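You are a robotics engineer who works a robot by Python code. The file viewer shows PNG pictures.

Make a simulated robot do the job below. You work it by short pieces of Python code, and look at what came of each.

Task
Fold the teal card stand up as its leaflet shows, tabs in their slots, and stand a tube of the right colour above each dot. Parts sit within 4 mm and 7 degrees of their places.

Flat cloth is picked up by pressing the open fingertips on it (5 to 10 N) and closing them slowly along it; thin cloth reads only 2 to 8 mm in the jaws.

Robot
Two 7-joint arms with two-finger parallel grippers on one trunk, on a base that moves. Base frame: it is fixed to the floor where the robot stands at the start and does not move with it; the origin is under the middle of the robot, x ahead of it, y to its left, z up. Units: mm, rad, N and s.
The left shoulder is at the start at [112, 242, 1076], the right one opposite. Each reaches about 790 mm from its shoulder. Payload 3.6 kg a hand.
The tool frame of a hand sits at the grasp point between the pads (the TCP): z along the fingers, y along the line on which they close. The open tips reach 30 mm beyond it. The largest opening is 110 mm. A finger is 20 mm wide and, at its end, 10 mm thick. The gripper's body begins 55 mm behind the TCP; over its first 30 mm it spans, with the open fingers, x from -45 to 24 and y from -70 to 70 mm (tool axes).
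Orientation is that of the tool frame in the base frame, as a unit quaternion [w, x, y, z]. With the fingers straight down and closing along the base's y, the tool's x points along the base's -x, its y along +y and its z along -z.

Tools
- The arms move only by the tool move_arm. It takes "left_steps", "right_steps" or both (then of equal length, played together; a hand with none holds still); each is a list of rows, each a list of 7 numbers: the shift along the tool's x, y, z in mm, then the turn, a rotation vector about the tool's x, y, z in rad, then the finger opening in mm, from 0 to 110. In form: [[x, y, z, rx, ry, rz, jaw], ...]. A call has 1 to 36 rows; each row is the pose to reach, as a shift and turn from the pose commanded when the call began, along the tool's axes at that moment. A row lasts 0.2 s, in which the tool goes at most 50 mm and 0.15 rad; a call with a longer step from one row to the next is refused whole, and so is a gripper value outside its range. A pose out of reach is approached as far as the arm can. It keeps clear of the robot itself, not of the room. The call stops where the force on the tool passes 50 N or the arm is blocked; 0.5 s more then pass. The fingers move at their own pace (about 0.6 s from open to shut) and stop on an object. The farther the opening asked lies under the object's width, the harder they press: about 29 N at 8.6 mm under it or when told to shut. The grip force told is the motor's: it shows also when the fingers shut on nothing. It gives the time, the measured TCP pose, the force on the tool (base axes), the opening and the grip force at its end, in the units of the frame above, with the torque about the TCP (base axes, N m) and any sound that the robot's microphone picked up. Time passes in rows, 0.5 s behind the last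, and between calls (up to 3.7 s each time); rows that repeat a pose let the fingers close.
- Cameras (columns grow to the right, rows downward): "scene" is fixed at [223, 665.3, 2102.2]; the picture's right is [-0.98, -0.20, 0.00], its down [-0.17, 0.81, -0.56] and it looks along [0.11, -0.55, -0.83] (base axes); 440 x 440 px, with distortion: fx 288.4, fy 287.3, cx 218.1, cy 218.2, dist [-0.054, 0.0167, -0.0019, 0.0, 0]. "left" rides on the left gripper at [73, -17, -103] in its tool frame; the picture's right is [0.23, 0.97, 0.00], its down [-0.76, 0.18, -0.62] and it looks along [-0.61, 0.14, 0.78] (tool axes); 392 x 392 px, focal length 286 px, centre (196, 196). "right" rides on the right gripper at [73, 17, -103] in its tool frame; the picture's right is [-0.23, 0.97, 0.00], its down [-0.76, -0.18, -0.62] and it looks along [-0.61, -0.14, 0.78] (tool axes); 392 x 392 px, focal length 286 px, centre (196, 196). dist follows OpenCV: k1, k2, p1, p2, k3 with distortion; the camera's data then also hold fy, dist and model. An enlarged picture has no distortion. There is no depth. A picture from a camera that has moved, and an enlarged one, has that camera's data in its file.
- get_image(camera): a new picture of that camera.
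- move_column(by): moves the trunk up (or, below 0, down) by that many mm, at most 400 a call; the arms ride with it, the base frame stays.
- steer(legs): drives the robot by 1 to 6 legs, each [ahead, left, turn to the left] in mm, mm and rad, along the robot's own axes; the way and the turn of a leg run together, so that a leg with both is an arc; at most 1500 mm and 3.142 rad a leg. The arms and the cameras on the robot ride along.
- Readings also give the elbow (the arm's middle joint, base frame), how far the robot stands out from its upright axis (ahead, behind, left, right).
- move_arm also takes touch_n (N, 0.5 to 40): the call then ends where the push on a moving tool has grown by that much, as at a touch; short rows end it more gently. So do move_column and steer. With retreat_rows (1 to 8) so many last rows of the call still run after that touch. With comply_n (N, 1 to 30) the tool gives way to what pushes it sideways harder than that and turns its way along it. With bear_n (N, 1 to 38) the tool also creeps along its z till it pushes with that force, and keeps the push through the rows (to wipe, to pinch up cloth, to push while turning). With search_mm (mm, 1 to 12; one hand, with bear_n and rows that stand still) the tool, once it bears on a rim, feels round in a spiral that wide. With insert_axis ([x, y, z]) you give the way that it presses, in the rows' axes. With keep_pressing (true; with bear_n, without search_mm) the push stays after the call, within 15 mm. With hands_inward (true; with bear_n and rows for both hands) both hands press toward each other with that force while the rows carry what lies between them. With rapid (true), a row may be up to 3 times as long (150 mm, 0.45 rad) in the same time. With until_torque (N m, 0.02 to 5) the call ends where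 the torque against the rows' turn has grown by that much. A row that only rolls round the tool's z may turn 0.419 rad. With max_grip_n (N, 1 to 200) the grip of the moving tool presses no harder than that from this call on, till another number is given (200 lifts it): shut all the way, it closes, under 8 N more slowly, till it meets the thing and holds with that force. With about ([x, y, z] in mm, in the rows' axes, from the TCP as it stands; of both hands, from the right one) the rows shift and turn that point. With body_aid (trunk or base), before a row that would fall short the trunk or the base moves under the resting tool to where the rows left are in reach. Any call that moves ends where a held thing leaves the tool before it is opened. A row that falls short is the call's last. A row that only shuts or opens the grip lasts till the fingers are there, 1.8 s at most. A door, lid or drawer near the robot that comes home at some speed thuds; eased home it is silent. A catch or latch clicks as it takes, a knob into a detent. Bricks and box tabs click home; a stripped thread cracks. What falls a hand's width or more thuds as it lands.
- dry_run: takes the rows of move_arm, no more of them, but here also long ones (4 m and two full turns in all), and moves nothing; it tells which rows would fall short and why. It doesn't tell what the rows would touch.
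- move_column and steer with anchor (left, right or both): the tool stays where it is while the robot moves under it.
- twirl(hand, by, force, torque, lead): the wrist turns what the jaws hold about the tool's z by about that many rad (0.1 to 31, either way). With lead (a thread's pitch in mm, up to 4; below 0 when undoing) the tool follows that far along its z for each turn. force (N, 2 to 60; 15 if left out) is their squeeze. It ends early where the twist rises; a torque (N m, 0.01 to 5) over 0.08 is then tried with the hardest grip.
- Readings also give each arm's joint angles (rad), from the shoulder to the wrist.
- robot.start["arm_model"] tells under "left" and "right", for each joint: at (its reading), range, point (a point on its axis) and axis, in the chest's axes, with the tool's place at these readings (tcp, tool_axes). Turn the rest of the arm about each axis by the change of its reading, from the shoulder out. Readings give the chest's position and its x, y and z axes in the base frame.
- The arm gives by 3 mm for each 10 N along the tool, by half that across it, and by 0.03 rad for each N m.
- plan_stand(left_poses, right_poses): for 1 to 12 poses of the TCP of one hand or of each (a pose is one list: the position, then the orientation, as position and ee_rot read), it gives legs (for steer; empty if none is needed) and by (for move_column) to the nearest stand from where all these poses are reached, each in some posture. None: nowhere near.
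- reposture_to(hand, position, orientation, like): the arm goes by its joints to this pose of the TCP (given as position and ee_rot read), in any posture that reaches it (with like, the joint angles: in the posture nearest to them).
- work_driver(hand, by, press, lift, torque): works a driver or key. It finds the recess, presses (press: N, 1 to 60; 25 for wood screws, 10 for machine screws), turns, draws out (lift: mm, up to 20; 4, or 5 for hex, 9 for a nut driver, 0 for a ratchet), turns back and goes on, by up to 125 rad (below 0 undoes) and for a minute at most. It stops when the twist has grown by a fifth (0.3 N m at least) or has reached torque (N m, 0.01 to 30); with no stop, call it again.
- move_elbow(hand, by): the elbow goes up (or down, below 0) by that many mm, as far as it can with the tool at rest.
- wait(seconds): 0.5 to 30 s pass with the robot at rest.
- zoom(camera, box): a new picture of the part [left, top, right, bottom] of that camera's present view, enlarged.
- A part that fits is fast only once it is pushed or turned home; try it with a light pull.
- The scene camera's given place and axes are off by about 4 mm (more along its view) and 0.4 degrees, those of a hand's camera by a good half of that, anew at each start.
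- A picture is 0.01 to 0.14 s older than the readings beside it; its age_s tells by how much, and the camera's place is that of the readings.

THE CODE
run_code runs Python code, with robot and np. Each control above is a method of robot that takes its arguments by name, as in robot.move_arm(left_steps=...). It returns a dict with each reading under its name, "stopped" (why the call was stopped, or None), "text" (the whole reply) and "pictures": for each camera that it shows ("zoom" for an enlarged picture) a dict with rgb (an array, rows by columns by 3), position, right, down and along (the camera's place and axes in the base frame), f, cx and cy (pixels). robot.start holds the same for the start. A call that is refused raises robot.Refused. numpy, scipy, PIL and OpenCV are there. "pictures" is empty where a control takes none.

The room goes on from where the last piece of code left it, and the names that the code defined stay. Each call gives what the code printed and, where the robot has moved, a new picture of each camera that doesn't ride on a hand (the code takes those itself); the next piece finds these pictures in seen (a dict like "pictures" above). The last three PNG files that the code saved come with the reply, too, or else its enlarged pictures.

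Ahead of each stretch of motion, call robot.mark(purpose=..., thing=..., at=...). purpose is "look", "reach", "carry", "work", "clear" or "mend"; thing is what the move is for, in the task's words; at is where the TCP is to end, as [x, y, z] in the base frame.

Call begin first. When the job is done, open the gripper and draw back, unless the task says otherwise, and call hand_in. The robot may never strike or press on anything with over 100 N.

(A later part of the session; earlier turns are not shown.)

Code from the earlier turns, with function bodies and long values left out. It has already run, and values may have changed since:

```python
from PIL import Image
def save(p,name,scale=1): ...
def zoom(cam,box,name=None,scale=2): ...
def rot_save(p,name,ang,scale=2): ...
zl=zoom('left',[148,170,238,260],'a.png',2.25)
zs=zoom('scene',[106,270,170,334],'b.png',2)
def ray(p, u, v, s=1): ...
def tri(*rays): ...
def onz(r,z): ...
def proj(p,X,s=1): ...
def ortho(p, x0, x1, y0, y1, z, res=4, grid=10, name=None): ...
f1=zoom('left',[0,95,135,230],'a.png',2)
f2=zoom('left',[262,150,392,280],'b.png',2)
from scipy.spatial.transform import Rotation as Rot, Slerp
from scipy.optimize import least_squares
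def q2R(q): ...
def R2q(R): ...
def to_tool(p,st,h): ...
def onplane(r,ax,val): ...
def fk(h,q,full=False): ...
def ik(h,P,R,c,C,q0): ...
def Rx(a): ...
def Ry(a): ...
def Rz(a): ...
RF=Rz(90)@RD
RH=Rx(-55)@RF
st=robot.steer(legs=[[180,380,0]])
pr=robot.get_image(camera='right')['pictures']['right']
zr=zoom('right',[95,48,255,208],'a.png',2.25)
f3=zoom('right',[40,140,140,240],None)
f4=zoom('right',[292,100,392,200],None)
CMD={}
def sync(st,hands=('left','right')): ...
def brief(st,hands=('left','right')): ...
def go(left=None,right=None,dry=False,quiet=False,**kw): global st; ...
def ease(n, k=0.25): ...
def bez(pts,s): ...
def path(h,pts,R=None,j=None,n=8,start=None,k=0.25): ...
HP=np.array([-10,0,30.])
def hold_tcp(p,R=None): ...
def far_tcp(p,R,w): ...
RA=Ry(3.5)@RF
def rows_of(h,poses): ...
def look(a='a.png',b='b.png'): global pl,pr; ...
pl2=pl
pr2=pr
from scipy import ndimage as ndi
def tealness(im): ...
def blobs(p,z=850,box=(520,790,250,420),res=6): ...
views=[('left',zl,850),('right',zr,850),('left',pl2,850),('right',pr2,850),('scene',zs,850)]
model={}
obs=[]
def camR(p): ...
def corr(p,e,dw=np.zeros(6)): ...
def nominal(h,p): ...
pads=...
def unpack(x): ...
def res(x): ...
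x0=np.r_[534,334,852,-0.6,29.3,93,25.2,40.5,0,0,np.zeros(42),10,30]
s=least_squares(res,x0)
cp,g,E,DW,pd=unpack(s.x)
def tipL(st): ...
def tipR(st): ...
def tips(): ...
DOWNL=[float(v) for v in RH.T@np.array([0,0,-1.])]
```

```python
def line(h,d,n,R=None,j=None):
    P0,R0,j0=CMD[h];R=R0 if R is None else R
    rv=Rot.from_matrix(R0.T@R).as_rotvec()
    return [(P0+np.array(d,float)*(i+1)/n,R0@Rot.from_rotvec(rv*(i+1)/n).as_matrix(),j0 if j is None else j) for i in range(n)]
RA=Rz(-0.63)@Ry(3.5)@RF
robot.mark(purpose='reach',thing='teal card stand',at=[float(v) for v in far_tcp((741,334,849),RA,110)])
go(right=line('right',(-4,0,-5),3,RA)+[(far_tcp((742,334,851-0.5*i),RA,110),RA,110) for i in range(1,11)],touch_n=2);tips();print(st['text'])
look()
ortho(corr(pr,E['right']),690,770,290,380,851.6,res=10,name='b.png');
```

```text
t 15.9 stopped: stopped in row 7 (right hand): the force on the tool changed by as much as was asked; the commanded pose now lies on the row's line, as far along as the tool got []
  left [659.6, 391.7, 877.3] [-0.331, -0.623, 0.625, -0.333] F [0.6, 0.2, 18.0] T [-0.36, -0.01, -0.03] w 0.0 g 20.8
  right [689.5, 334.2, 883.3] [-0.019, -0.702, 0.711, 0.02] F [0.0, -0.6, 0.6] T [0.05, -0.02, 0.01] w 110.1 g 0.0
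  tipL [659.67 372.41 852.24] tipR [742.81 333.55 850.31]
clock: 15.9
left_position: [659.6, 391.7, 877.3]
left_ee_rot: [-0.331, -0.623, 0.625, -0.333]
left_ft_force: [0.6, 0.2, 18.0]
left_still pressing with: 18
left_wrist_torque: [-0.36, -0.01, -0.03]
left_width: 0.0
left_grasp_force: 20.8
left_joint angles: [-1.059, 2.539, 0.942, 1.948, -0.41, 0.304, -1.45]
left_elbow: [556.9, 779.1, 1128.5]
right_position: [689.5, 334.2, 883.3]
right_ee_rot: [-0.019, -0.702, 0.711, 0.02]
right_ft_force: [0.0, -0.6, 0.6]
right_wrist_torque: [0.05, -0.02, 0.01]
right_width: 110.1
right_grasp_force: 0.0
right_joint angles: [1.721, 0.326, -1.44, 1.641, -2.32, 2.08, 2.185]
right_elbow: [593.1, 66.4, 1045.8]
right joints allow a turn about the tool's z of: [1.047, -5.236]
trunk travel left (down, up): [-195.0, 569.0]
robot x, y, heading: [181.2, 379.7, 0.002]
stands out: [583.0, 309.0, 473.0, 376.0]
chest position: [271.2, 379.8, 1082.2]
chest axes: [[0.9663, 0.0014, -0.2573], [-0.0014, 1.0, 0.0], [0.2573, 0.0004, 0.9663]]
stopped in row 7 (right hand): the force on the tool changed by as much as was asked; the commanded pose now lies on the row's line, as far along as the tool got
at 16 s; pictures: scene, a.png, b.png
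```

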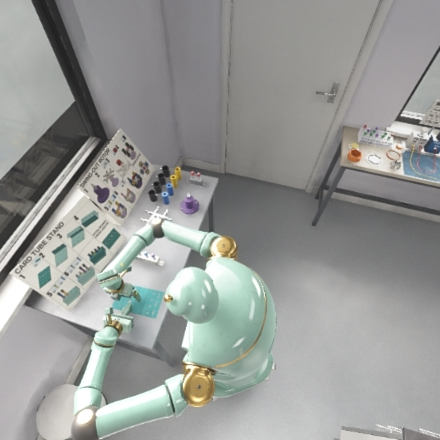

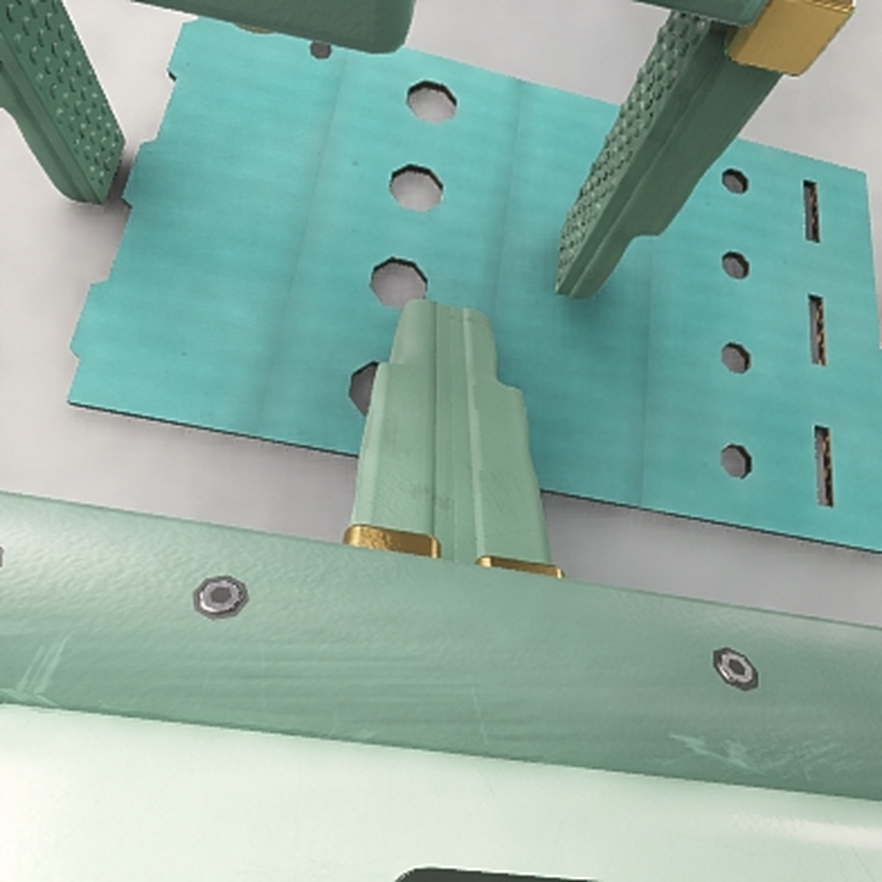

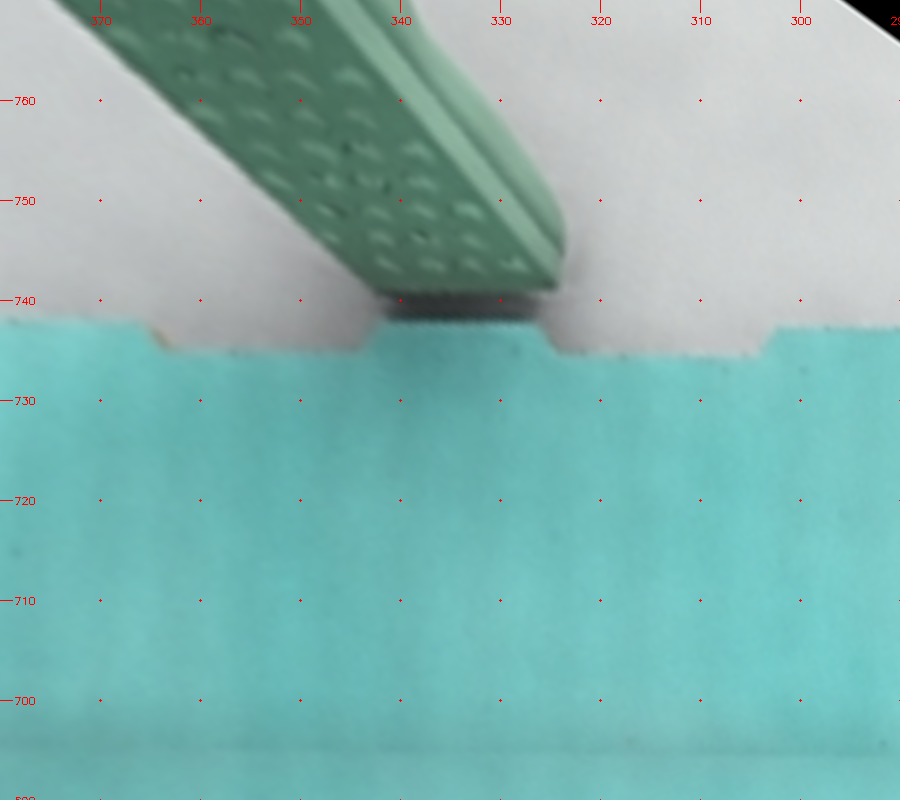

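```python
CMD['right']=(far_tcp((742,334,849.8),RA,110),RA,110)
robot.mark(purpose='work',thing='teal card stand',at=[float(v) for v in far_tcp((736,334,863),RA,110)])
go(right=[(far_tcp((x,334,850),RA,110),RA,110) for x in [740.7,739.6,739,738.5,738,737.5,737,736.5,736]],touch_n=3);tips();print(st['right_ft_force'])
P=CMD['right'][0]; CMD['right']=(np.array([P[0],*far_tcp((738,334,850),RA,110)[1:]]),RA,110)
P=CMD['right'][0]
hs=[0,0,0.5,1.5,3,5,7,9,11,13]
go(right=[(P+np.array([np.sqrt(42.5**2-h*h)-42.5,0,h]),RA,110) for h in hs],bear_n=4,insert_axis=[float(v) for v in RA.T@np.array([-1.,0,0])]);tips()
look()
```

```text
t 17.8 stopped: None []
  left [659.6, 391.8, 877.3] [-0.331, -0.623, 0.625, -0.333] F [-0.3, 0.5, 17.3] T [-0.34, 0.0, 0.03] w 0.0 g 20.6
  right [684.4, 335.7, 883.5] [-0.019, -0.703, 0.711, 0.019] F [2.8, -0.4, -1.2] T [0.01, -0.03, 0.0] w 110.1 g 0.0
  tipL [659.67 372.51 852.24] tipR [737.76 335.09 850.59]
[2.8, -0.4, -1.2]
t 20.2 stopped: None []
  left [658.8, 391.8, 877.7] [-0.331, -0.623, 0.625, -0.333] F [0.5, 0.0, 17.4] T [-0.31, 0.0, 0.01] w 0.0 g 20.6
  right [677.5, 335.4, 896.5] [-0.021, -0.703, 0.71, 0.021] F [0.5, -0.8, -0.3] T [-0.02, -0.02, 0.01] w 110.1 g 0.0
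  tipL [658.87 372.51 852.64] tipR [730.67 334.86 863.28]
at 20 s; pictures: scene, a.png, b.png
```

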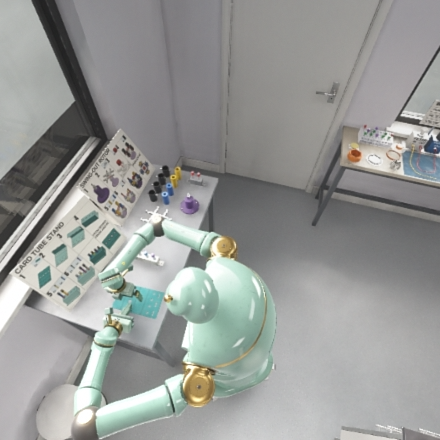

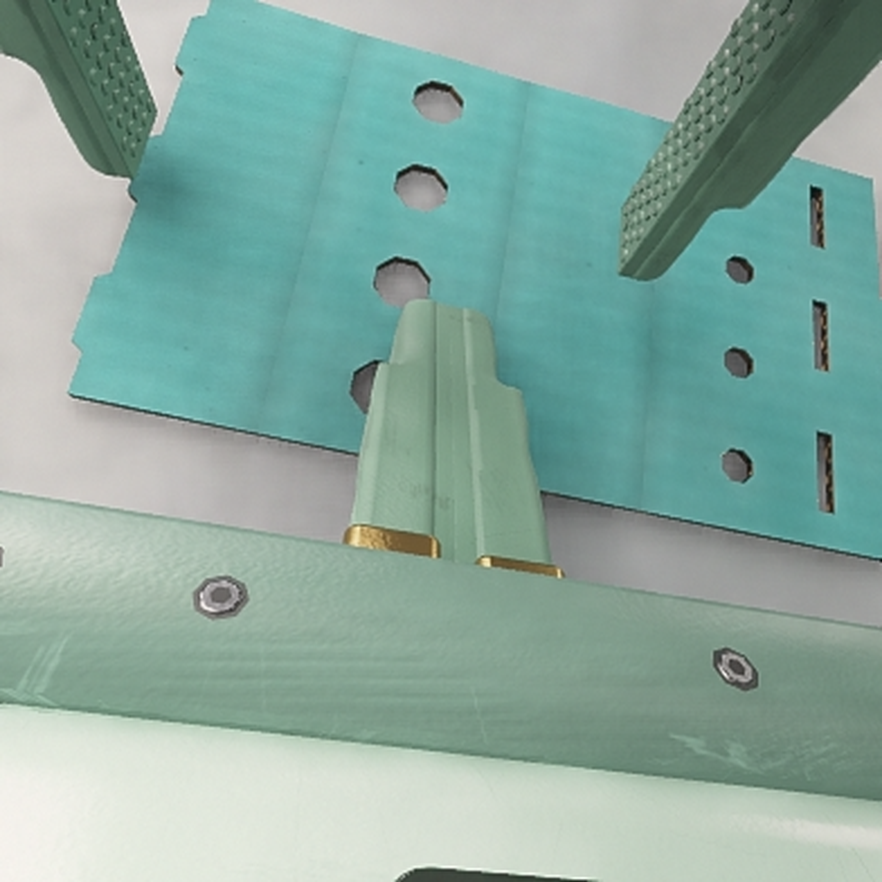

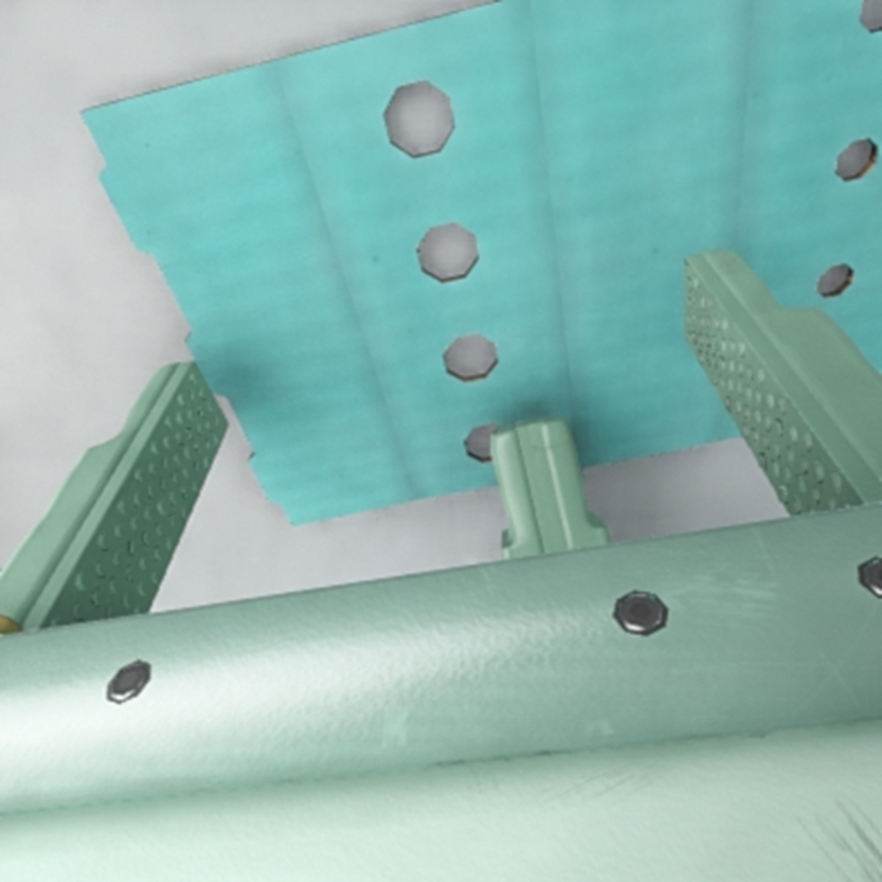

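```python
def cam(h,box=None):
    p=robot.get_image(camera=h)['pictures'][h] if box is None else robot.zoom(camera=h,box=[float(b) for b in box])['pictures']['zoom']
    return corr(p,E[h])
def camat(h,X,size,name=None,scale=2.25):
    p=cam(h) if h!='scene' else corr(robot.start['pictures']['scene'],E['scene']); u,v=proj(p,X);N=392 if h!='scene' else 440
    u=np.clip(u,size/2,N-size/2);v=np.clip(v,size/2,N-size/2)
    q=cam(h,[round(u-size/2),round(v-size/2),round(u-size/2)+size,round(v-size/2)+size])
    if name: save(q,name,scale)
    return q
a=ortho(cam('left'),520,760,260,410,851.6);b=ortho(cam('right'),520,760,260,410,851.6)
Image.fromarray(np.hstack([a,b])).save('a.png')
camat('left',(715,394,851),110,'b.png'); camat('left',(736,338,856),66,'c.png');
```

```text
at 20 s; pictures: a.png, b.png, c.png
```

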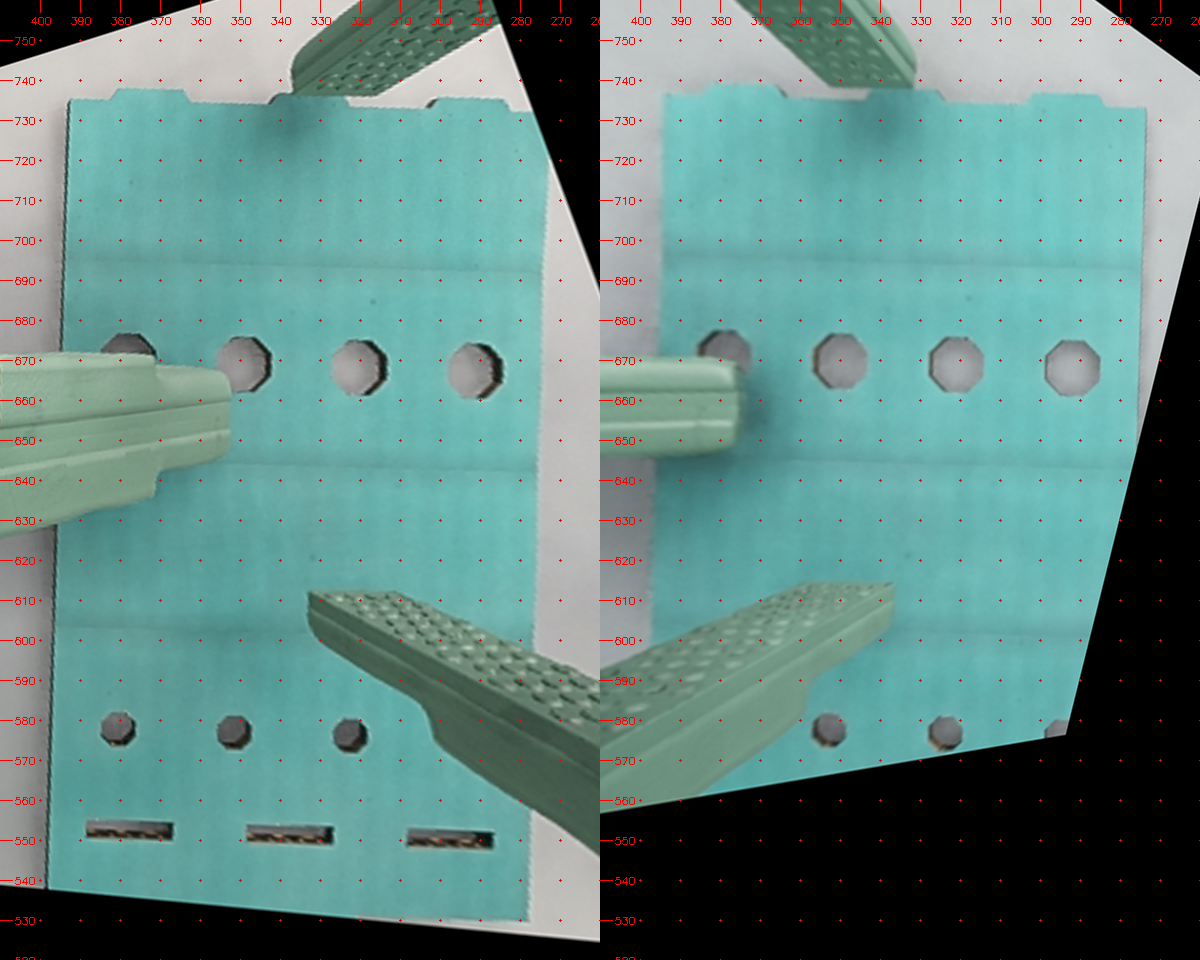

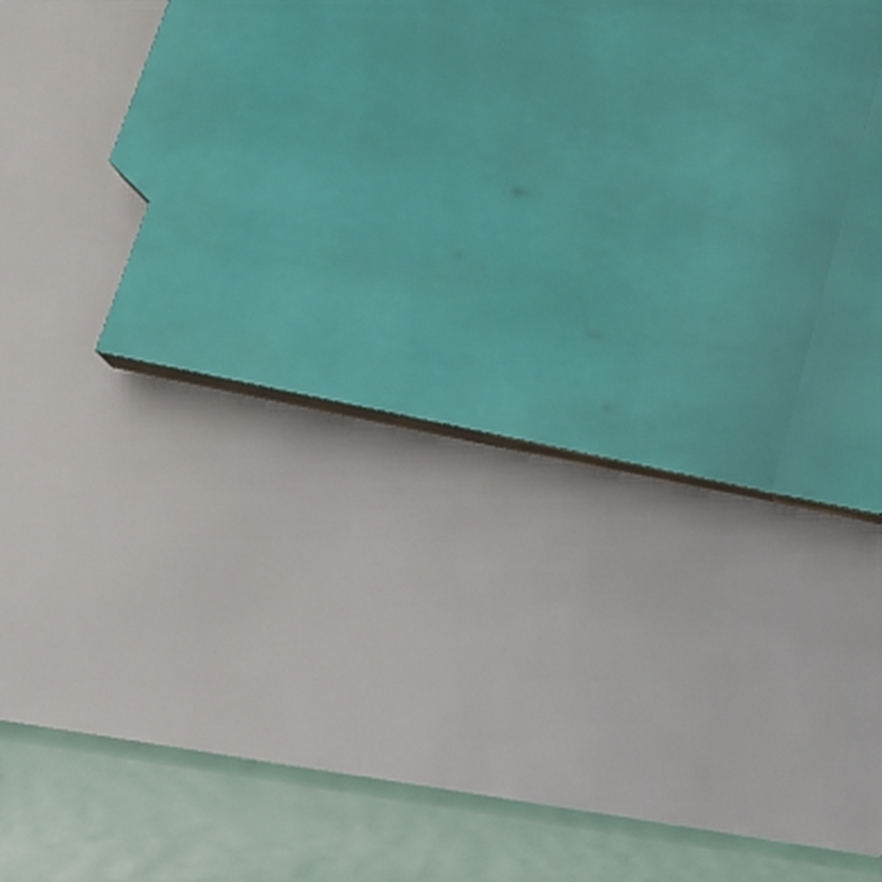

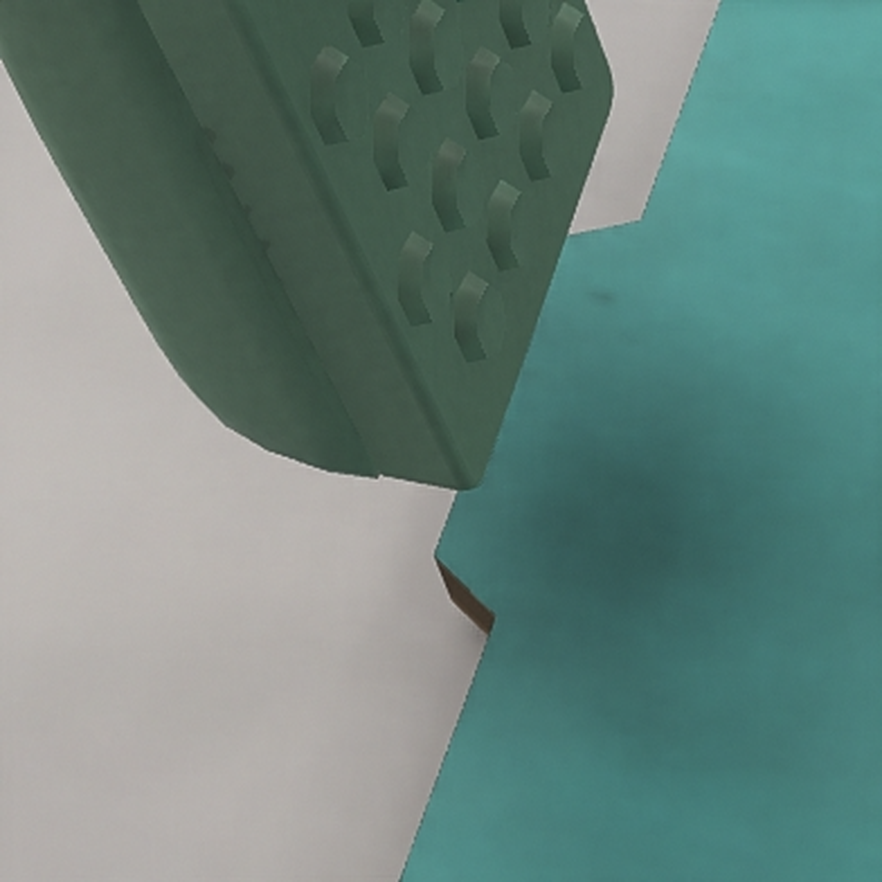

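```python
VT=np.array([10,-55,30.])
def vtx(st): return np.array(st['right_position'])+q2R(st['right_ee_rot'])@np.array([10,-st['right_width']/2,30.])
def vp(p,R,w=110): return (np.array(p,float)-R@np.array([10,-w/2,30.]),R,w)
RB=Rz(-1.3)@Rx(12)@Ry(2.8)@RF
CMD['right']=(CMD['right'][0],RA,110)
way=path('right',[vp((743,352,866),RB)[0],vp((742,367.5,853),RB)[0]],RB,n=6)
r=go(right=way+[vp((736,367.5,849),RB),vp((700,367.5,880),RB),vp((680,367.5,875),RB)],dry=True)
if 'every row' in r['text']:
    robot.mark(purpose='mend',thing='teal card stand',at=[float(v) for v in vp((741,367.5,849),RB)[0]])
    go(right=way);print(vtx(st))
    go(right=[vp((741.5,367.5,z),RB) for z in[851.8,850.8,850.2,849.7,849.2,848.7,848.2,847.7,847.2,846.7]],touch_n=2.5);print(vtx(st))
    look(b=None); ortho(cam('right'),690,770,320,410,851.6,res=10,name='b.png'); camat('left',(738,372,851),66,'c.png')
```

```text
every row is in reach
t 21.9 stopped: None []
  left [658.8, 391.8, 877.7] [-0.331, -0.623, 0.625, -0.333] F [-0.5, 0.3, 17.6] T [-0.35, -0.02, 0.0] w 0.0 g 20.4
  right [689.6, 372.1, 885.9] [0.056, -0.696, 0.71, 0.091] F [-0.2, -0.1, -0.7] T [-0.01, 0.02, -0.03] w 110.1 g 0.0
[742.91 367.73 851.7 ]
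t 24.0 stopped: stopped in row 8 (right hand): the force on the tool changed by as much as was asked; the commanded pose now lies on the row's line, as far along as the tool got []
  left [658.8, 391.8, 877.7] [-0.331, -0.623, 0.625, -0.333] F [0.0, -0.7, 18.0] T [-0.36, -0.02, 0.02] w 0.0 g 20.8
  right [687.8, 371.0, 884.4] [0.058, -0.697, 0.709, 0.09] F [0.5, -1.3, 0.4] T [0.01, -0.03, -0.03] w 110.1 g 0.0
[741.27 366.81 850.44]
at 24 s; pictures: scene, a.png, b.png, c.png
```

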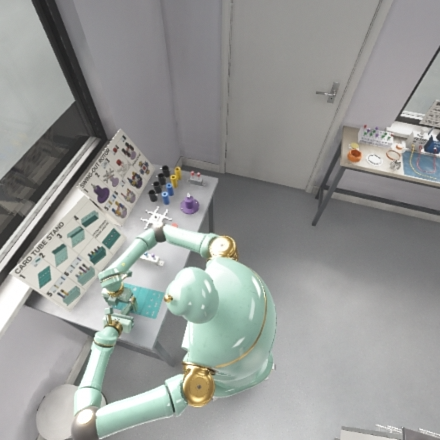

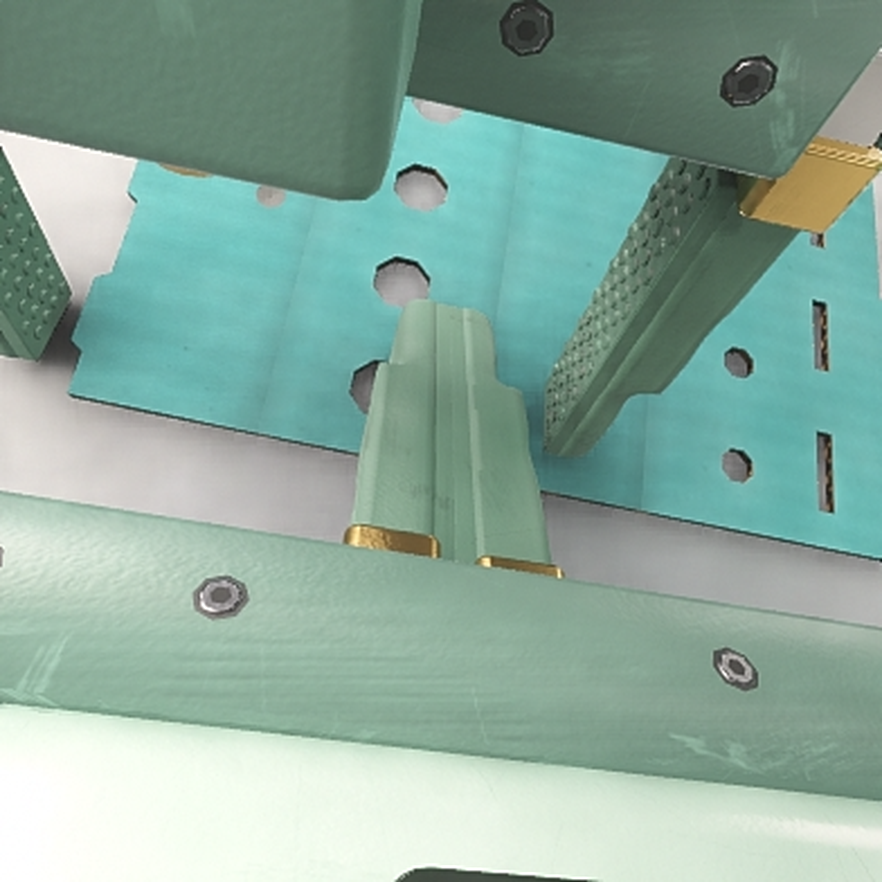

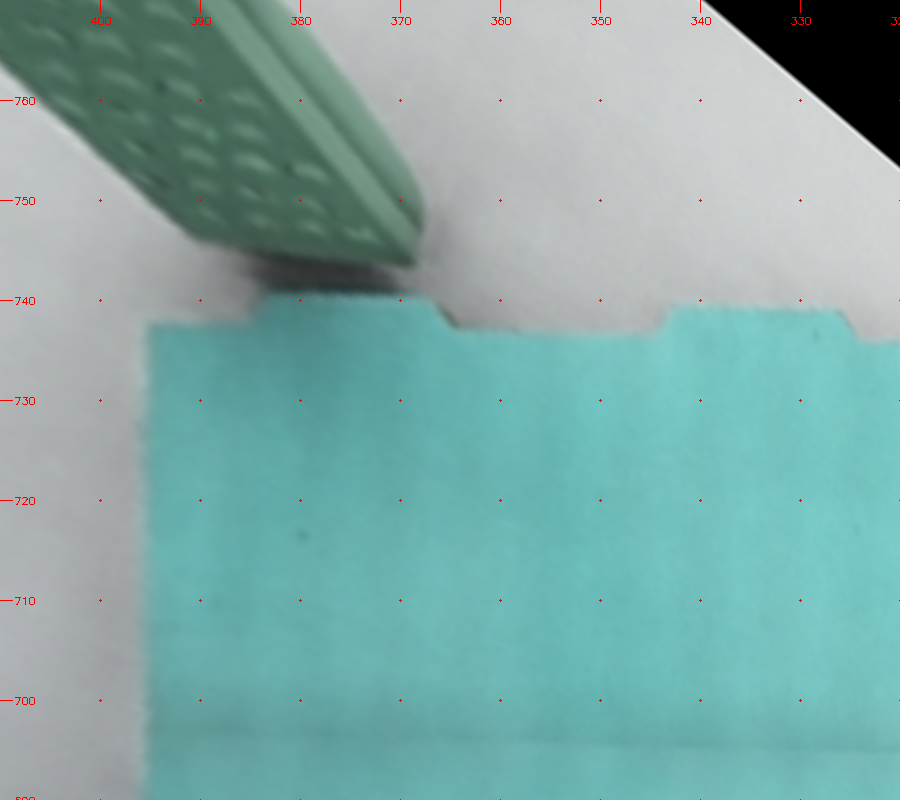

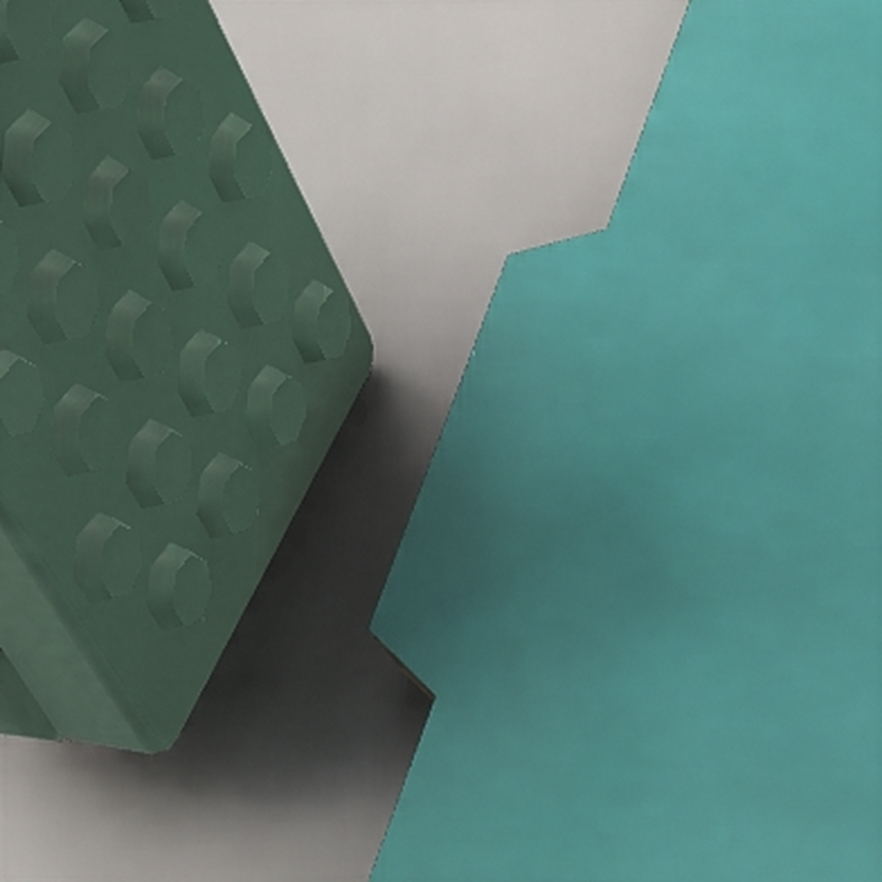

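```python
CMD['right']=vp((741.5,367.5,849),RB)
robot.mark(purpose='work',thing='teal card stand',at=[float(v) for v in vp((734.5,367.5,854),RB)[0]])
go(right=[vp((x,368,848.8),RB) for x in[740,738.5,737,735.6,734.6]]);print(vtx(st))
q1=camat('left',(738,372,851),66,'a.png')
Fx=st['right_ft_force'][0]
if 5<Fx<16:
    go(right=[vp((734.5-h*h/85,368,848.8+h),RB) for h in[1.5,3,4.5]]);print(vtx(st))
    q2=camat('left',(738,372,851),66,'b.png'); look(None,'c.png')
```

```text
t 25.3 stopped: None []
  left [659.2, 391.6, 877.7] [-0.33, -0.624, 0.626, -0.331] F [0.2, 0.9, 18.2] T [-0.36, -0.02, 0.03] w 0.0 g 20.5
  right [684.9, 372.0, 882.8] [0.06, -0.697, 0.71, 0.088] F [5.0, -0.8, -0.5] T [0.01, -0.16, 0.01] w 110.1 g 0.0
[738.55 367.69 849.13]
at 25 s; pictures: scene, a.png
```

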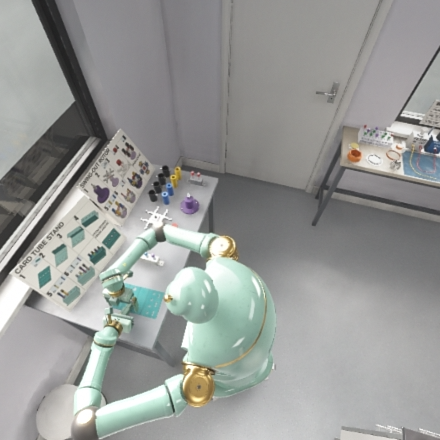

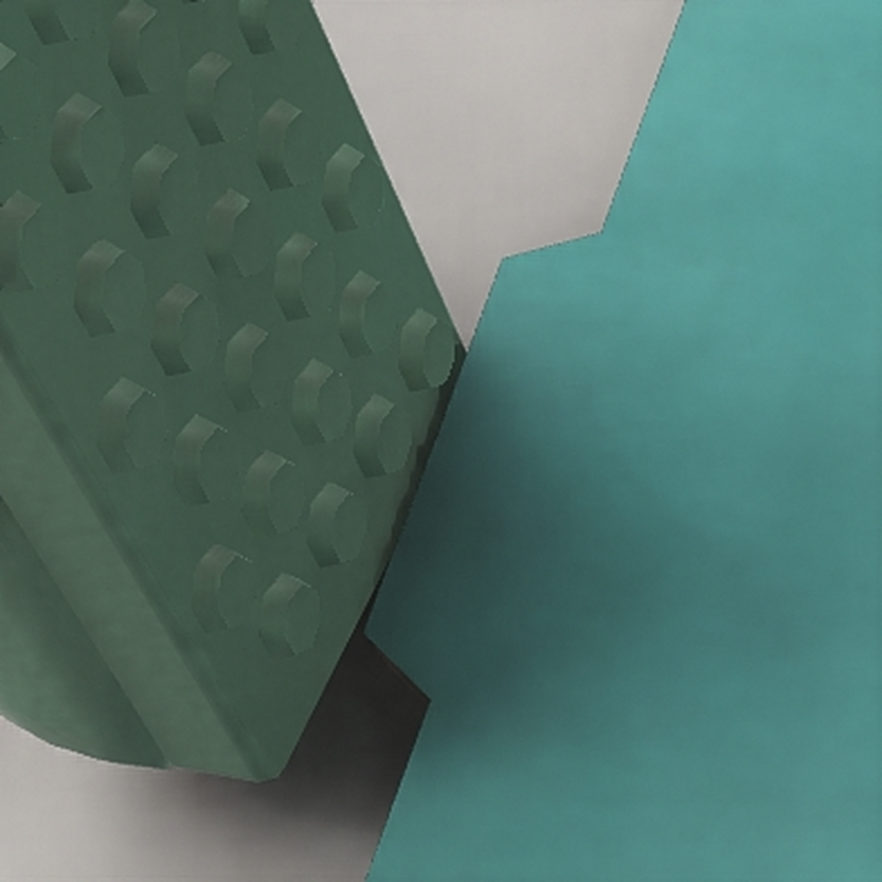

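```python
go(right=[vp((733,368,848.8),RB),vp((731.6,368,848.8),RB)]+[vp((731.5-h*h/85,368,848.8+h),RB) for h in[0.7,2,4,6]]);print(vtx(st))
q2=camat('left',(738,372,851),66,'a.png'); look('b.png','c.png')
```

```text
t 27.0 stopped: None []
  left [657.2, 390.4, 877.8] [-0.331, -0.623, 0.626, -0.331] F [-1.3, -0.1, 17.4] T [-0.33, 0.01, 0.01] w 0.0 g 20.8
  right [678.1, 372.4, 891.2] [0.058, -0.696, 0.71, 0.09] F [0.2, 0.1, 0.2] T [-0.03, 0.02, -0.03] w 110.1 g 0.1
[731.55 368.05 857.22]
at 27 s; pictures: scene, a.png, b.png, c.png
```

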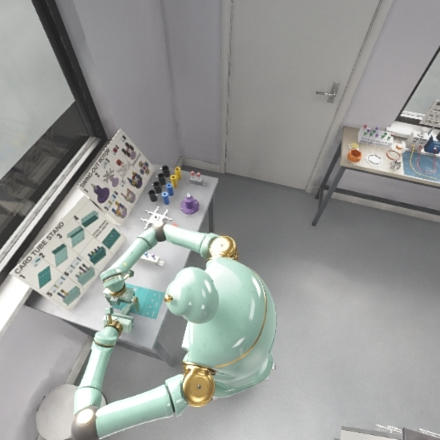

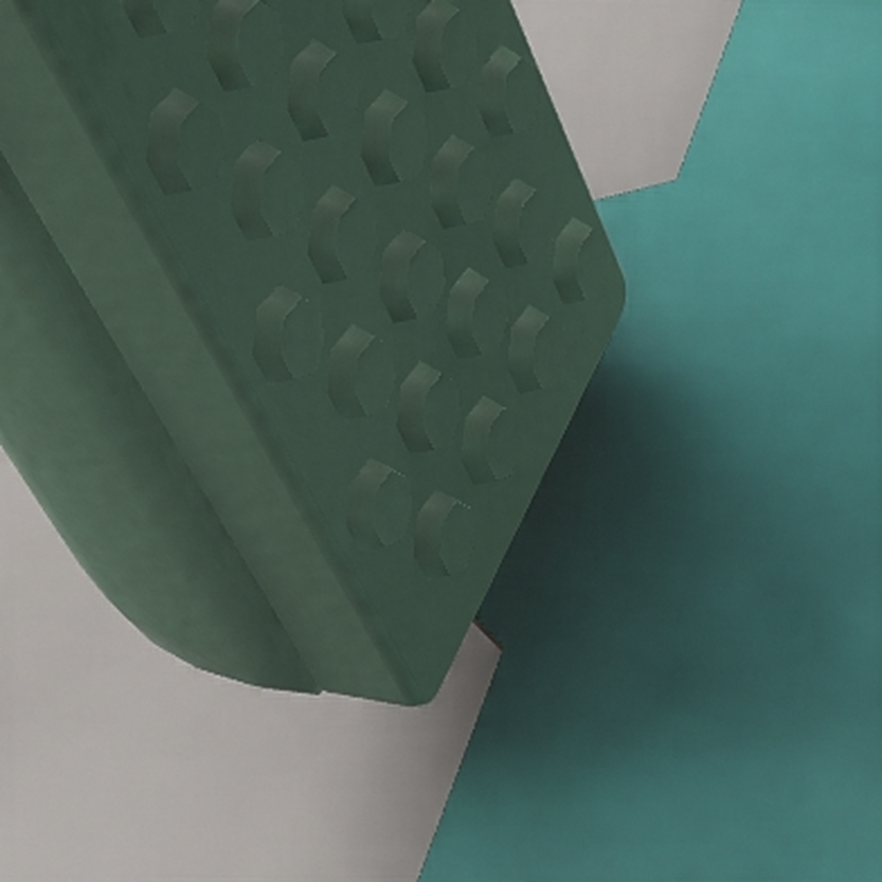

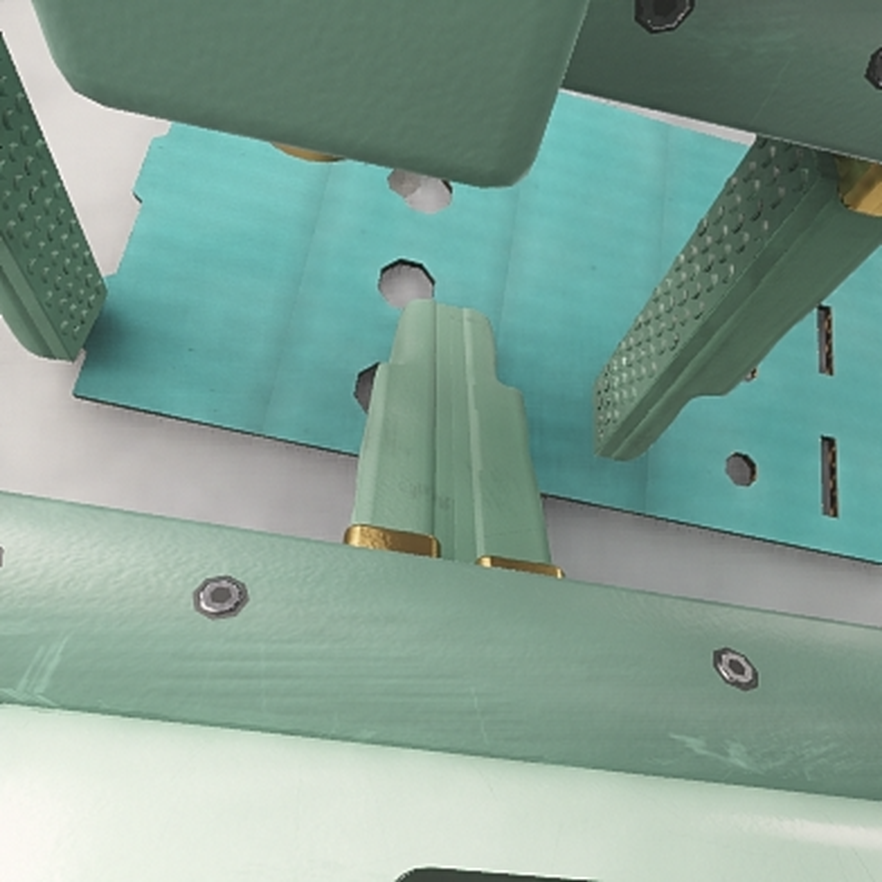

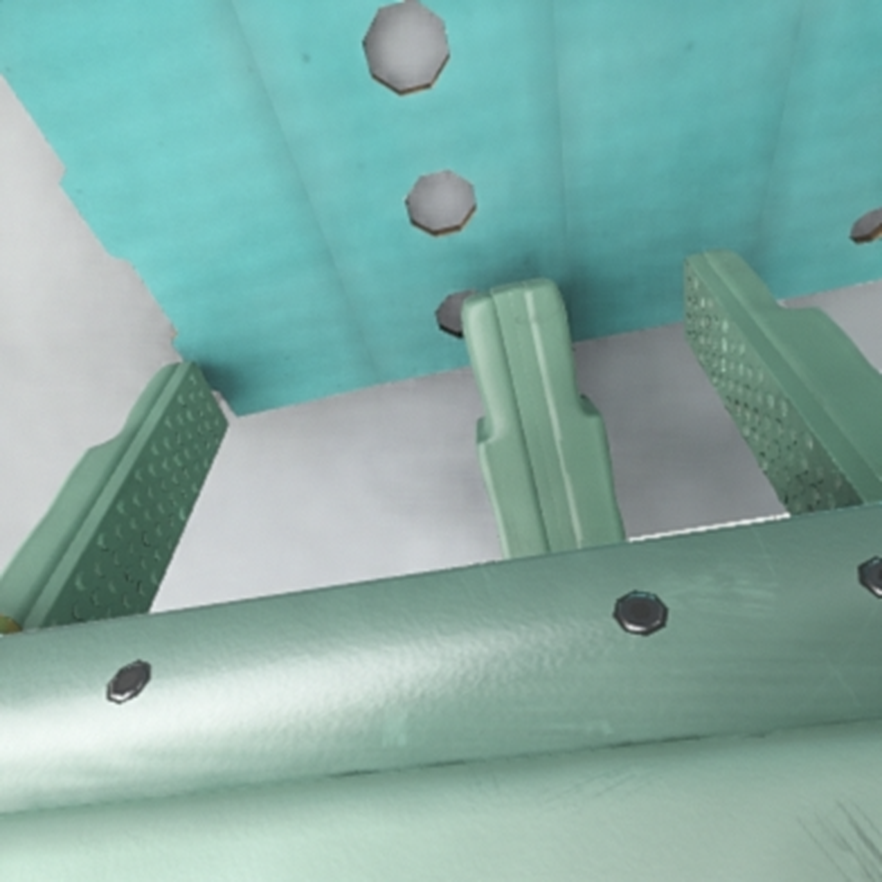

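```python
robot.mark(purpose='mend',thing='teal card stand',at=[float(v) for v in vp((730,349,850),RB)[0]])
way=path('right',[vp((740,360,860),RB)[0],vp((737,349,852.5),RB)[0]],RB,n=5)
go(right=way+[vp((736,349,z),RB) for z in[851,850,849.4,848.9,848.4,847.9,847.4,846.9,846.4]],touch_n=2.5);print(vtx(st))
ortho(cam('right'),690,770,310,400,851.6,res=10,name='b.png'); q0=camat('left',(733,355,851),66,'c.png')
```

```text
t 29.8 stopped: stopped in row 11 (right hand): the force on the tool changed by as much as was asked; the commanded pose now lies on the row's line, as far along as the tool got []
  left [657.2, 390.4, 877.8] [-0.331, -0.623, 0.626, -0.331] F [-1.6, 0.1, 17.4] T [-0.36, 0.05, -0.03] w 0.0 g 20.7
  right [683.4, 353.3, 884.8] [0.058, -0.696, 0.71, 0.09] F [-0.4, 0.0, 0.2] T [-0.05, 0.05, 0.0] w 110.1 g 0.1
[736.85 348.95 850.82]
at 30 s; pictures: scene, b.png, c.png
```

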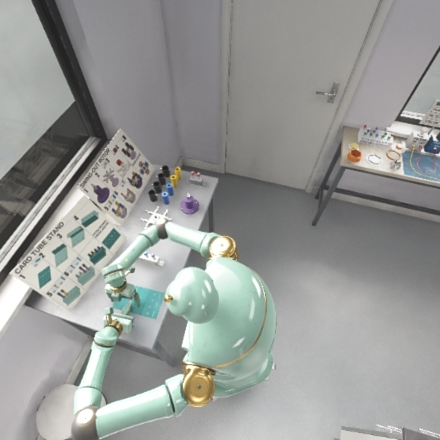

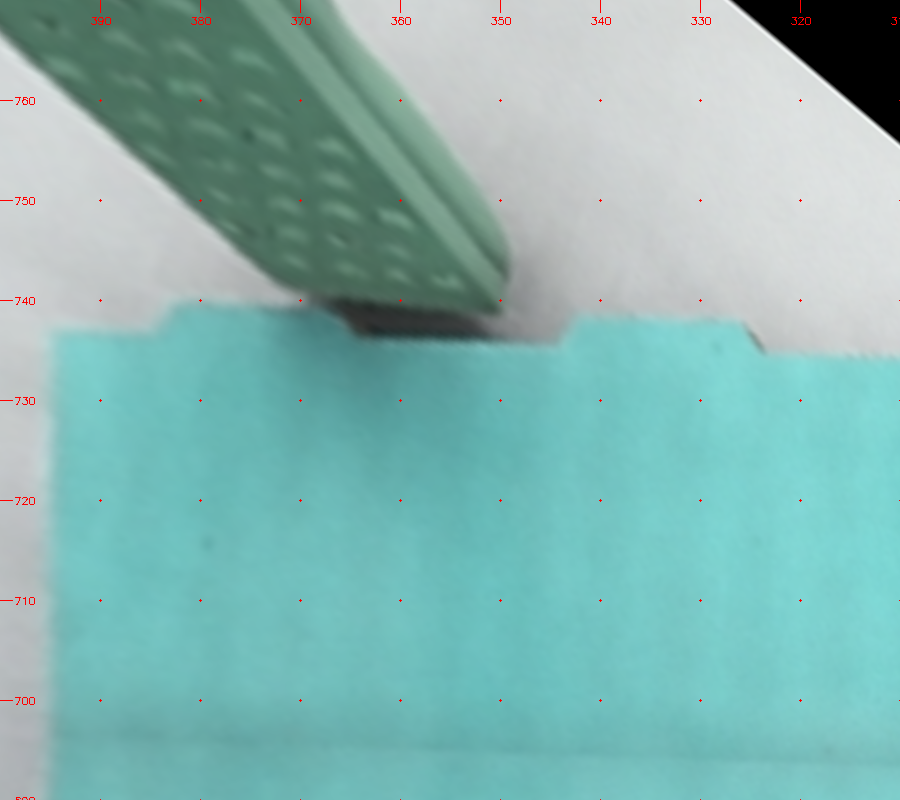

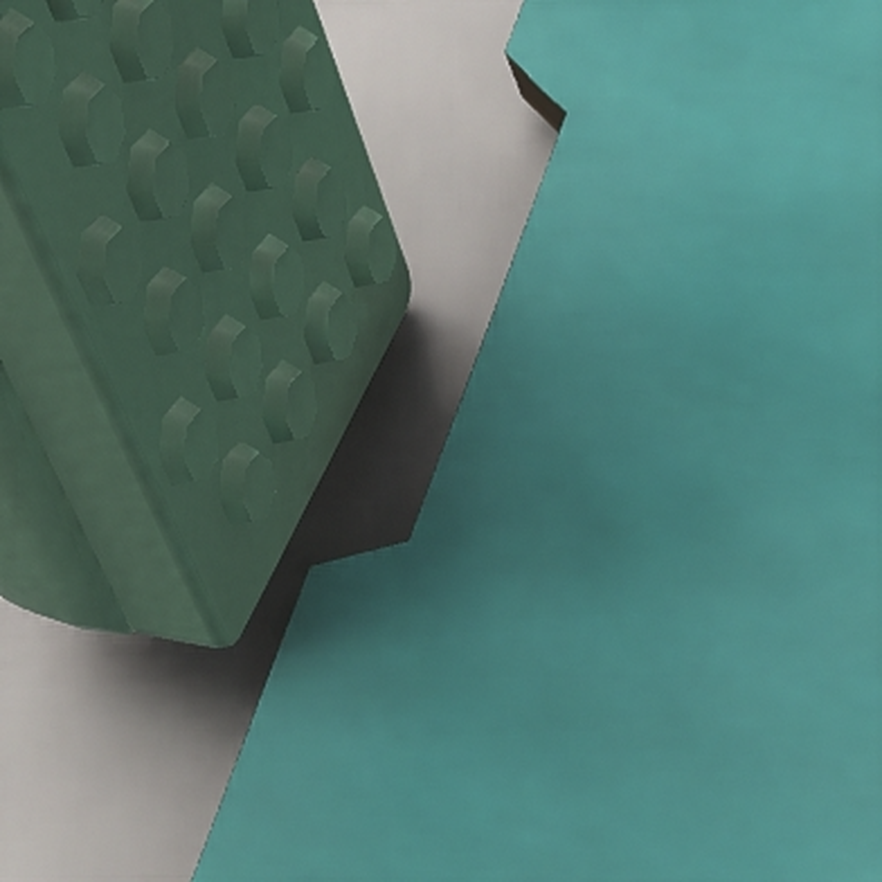

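```python
def duo(X,half=18,z=851.6,name='a.png',size=100):
    ims=[ortho(camat(h,X,size),X[0]-half,X[0]+half,X[1]-half,X[1]+half,z,res=20,grid=5) for h in('left','right')]
    Image.fromarray(np.hstack(ims)).save(name)
duo((736,355,851))
camat('left',(553,378,851),66,'b.png');
ortho(camat('left',(553,378,851),66),540,590,360,400,851.6,res=18,grid=5,name='c.png'); print(cam('left')['position'],cam('right')['position'])
```

```text
[673.77 432.07 994.3 ] [668.81 261.96 967.34]
at 30 s; pictures: a.png, b.png, c.png
```

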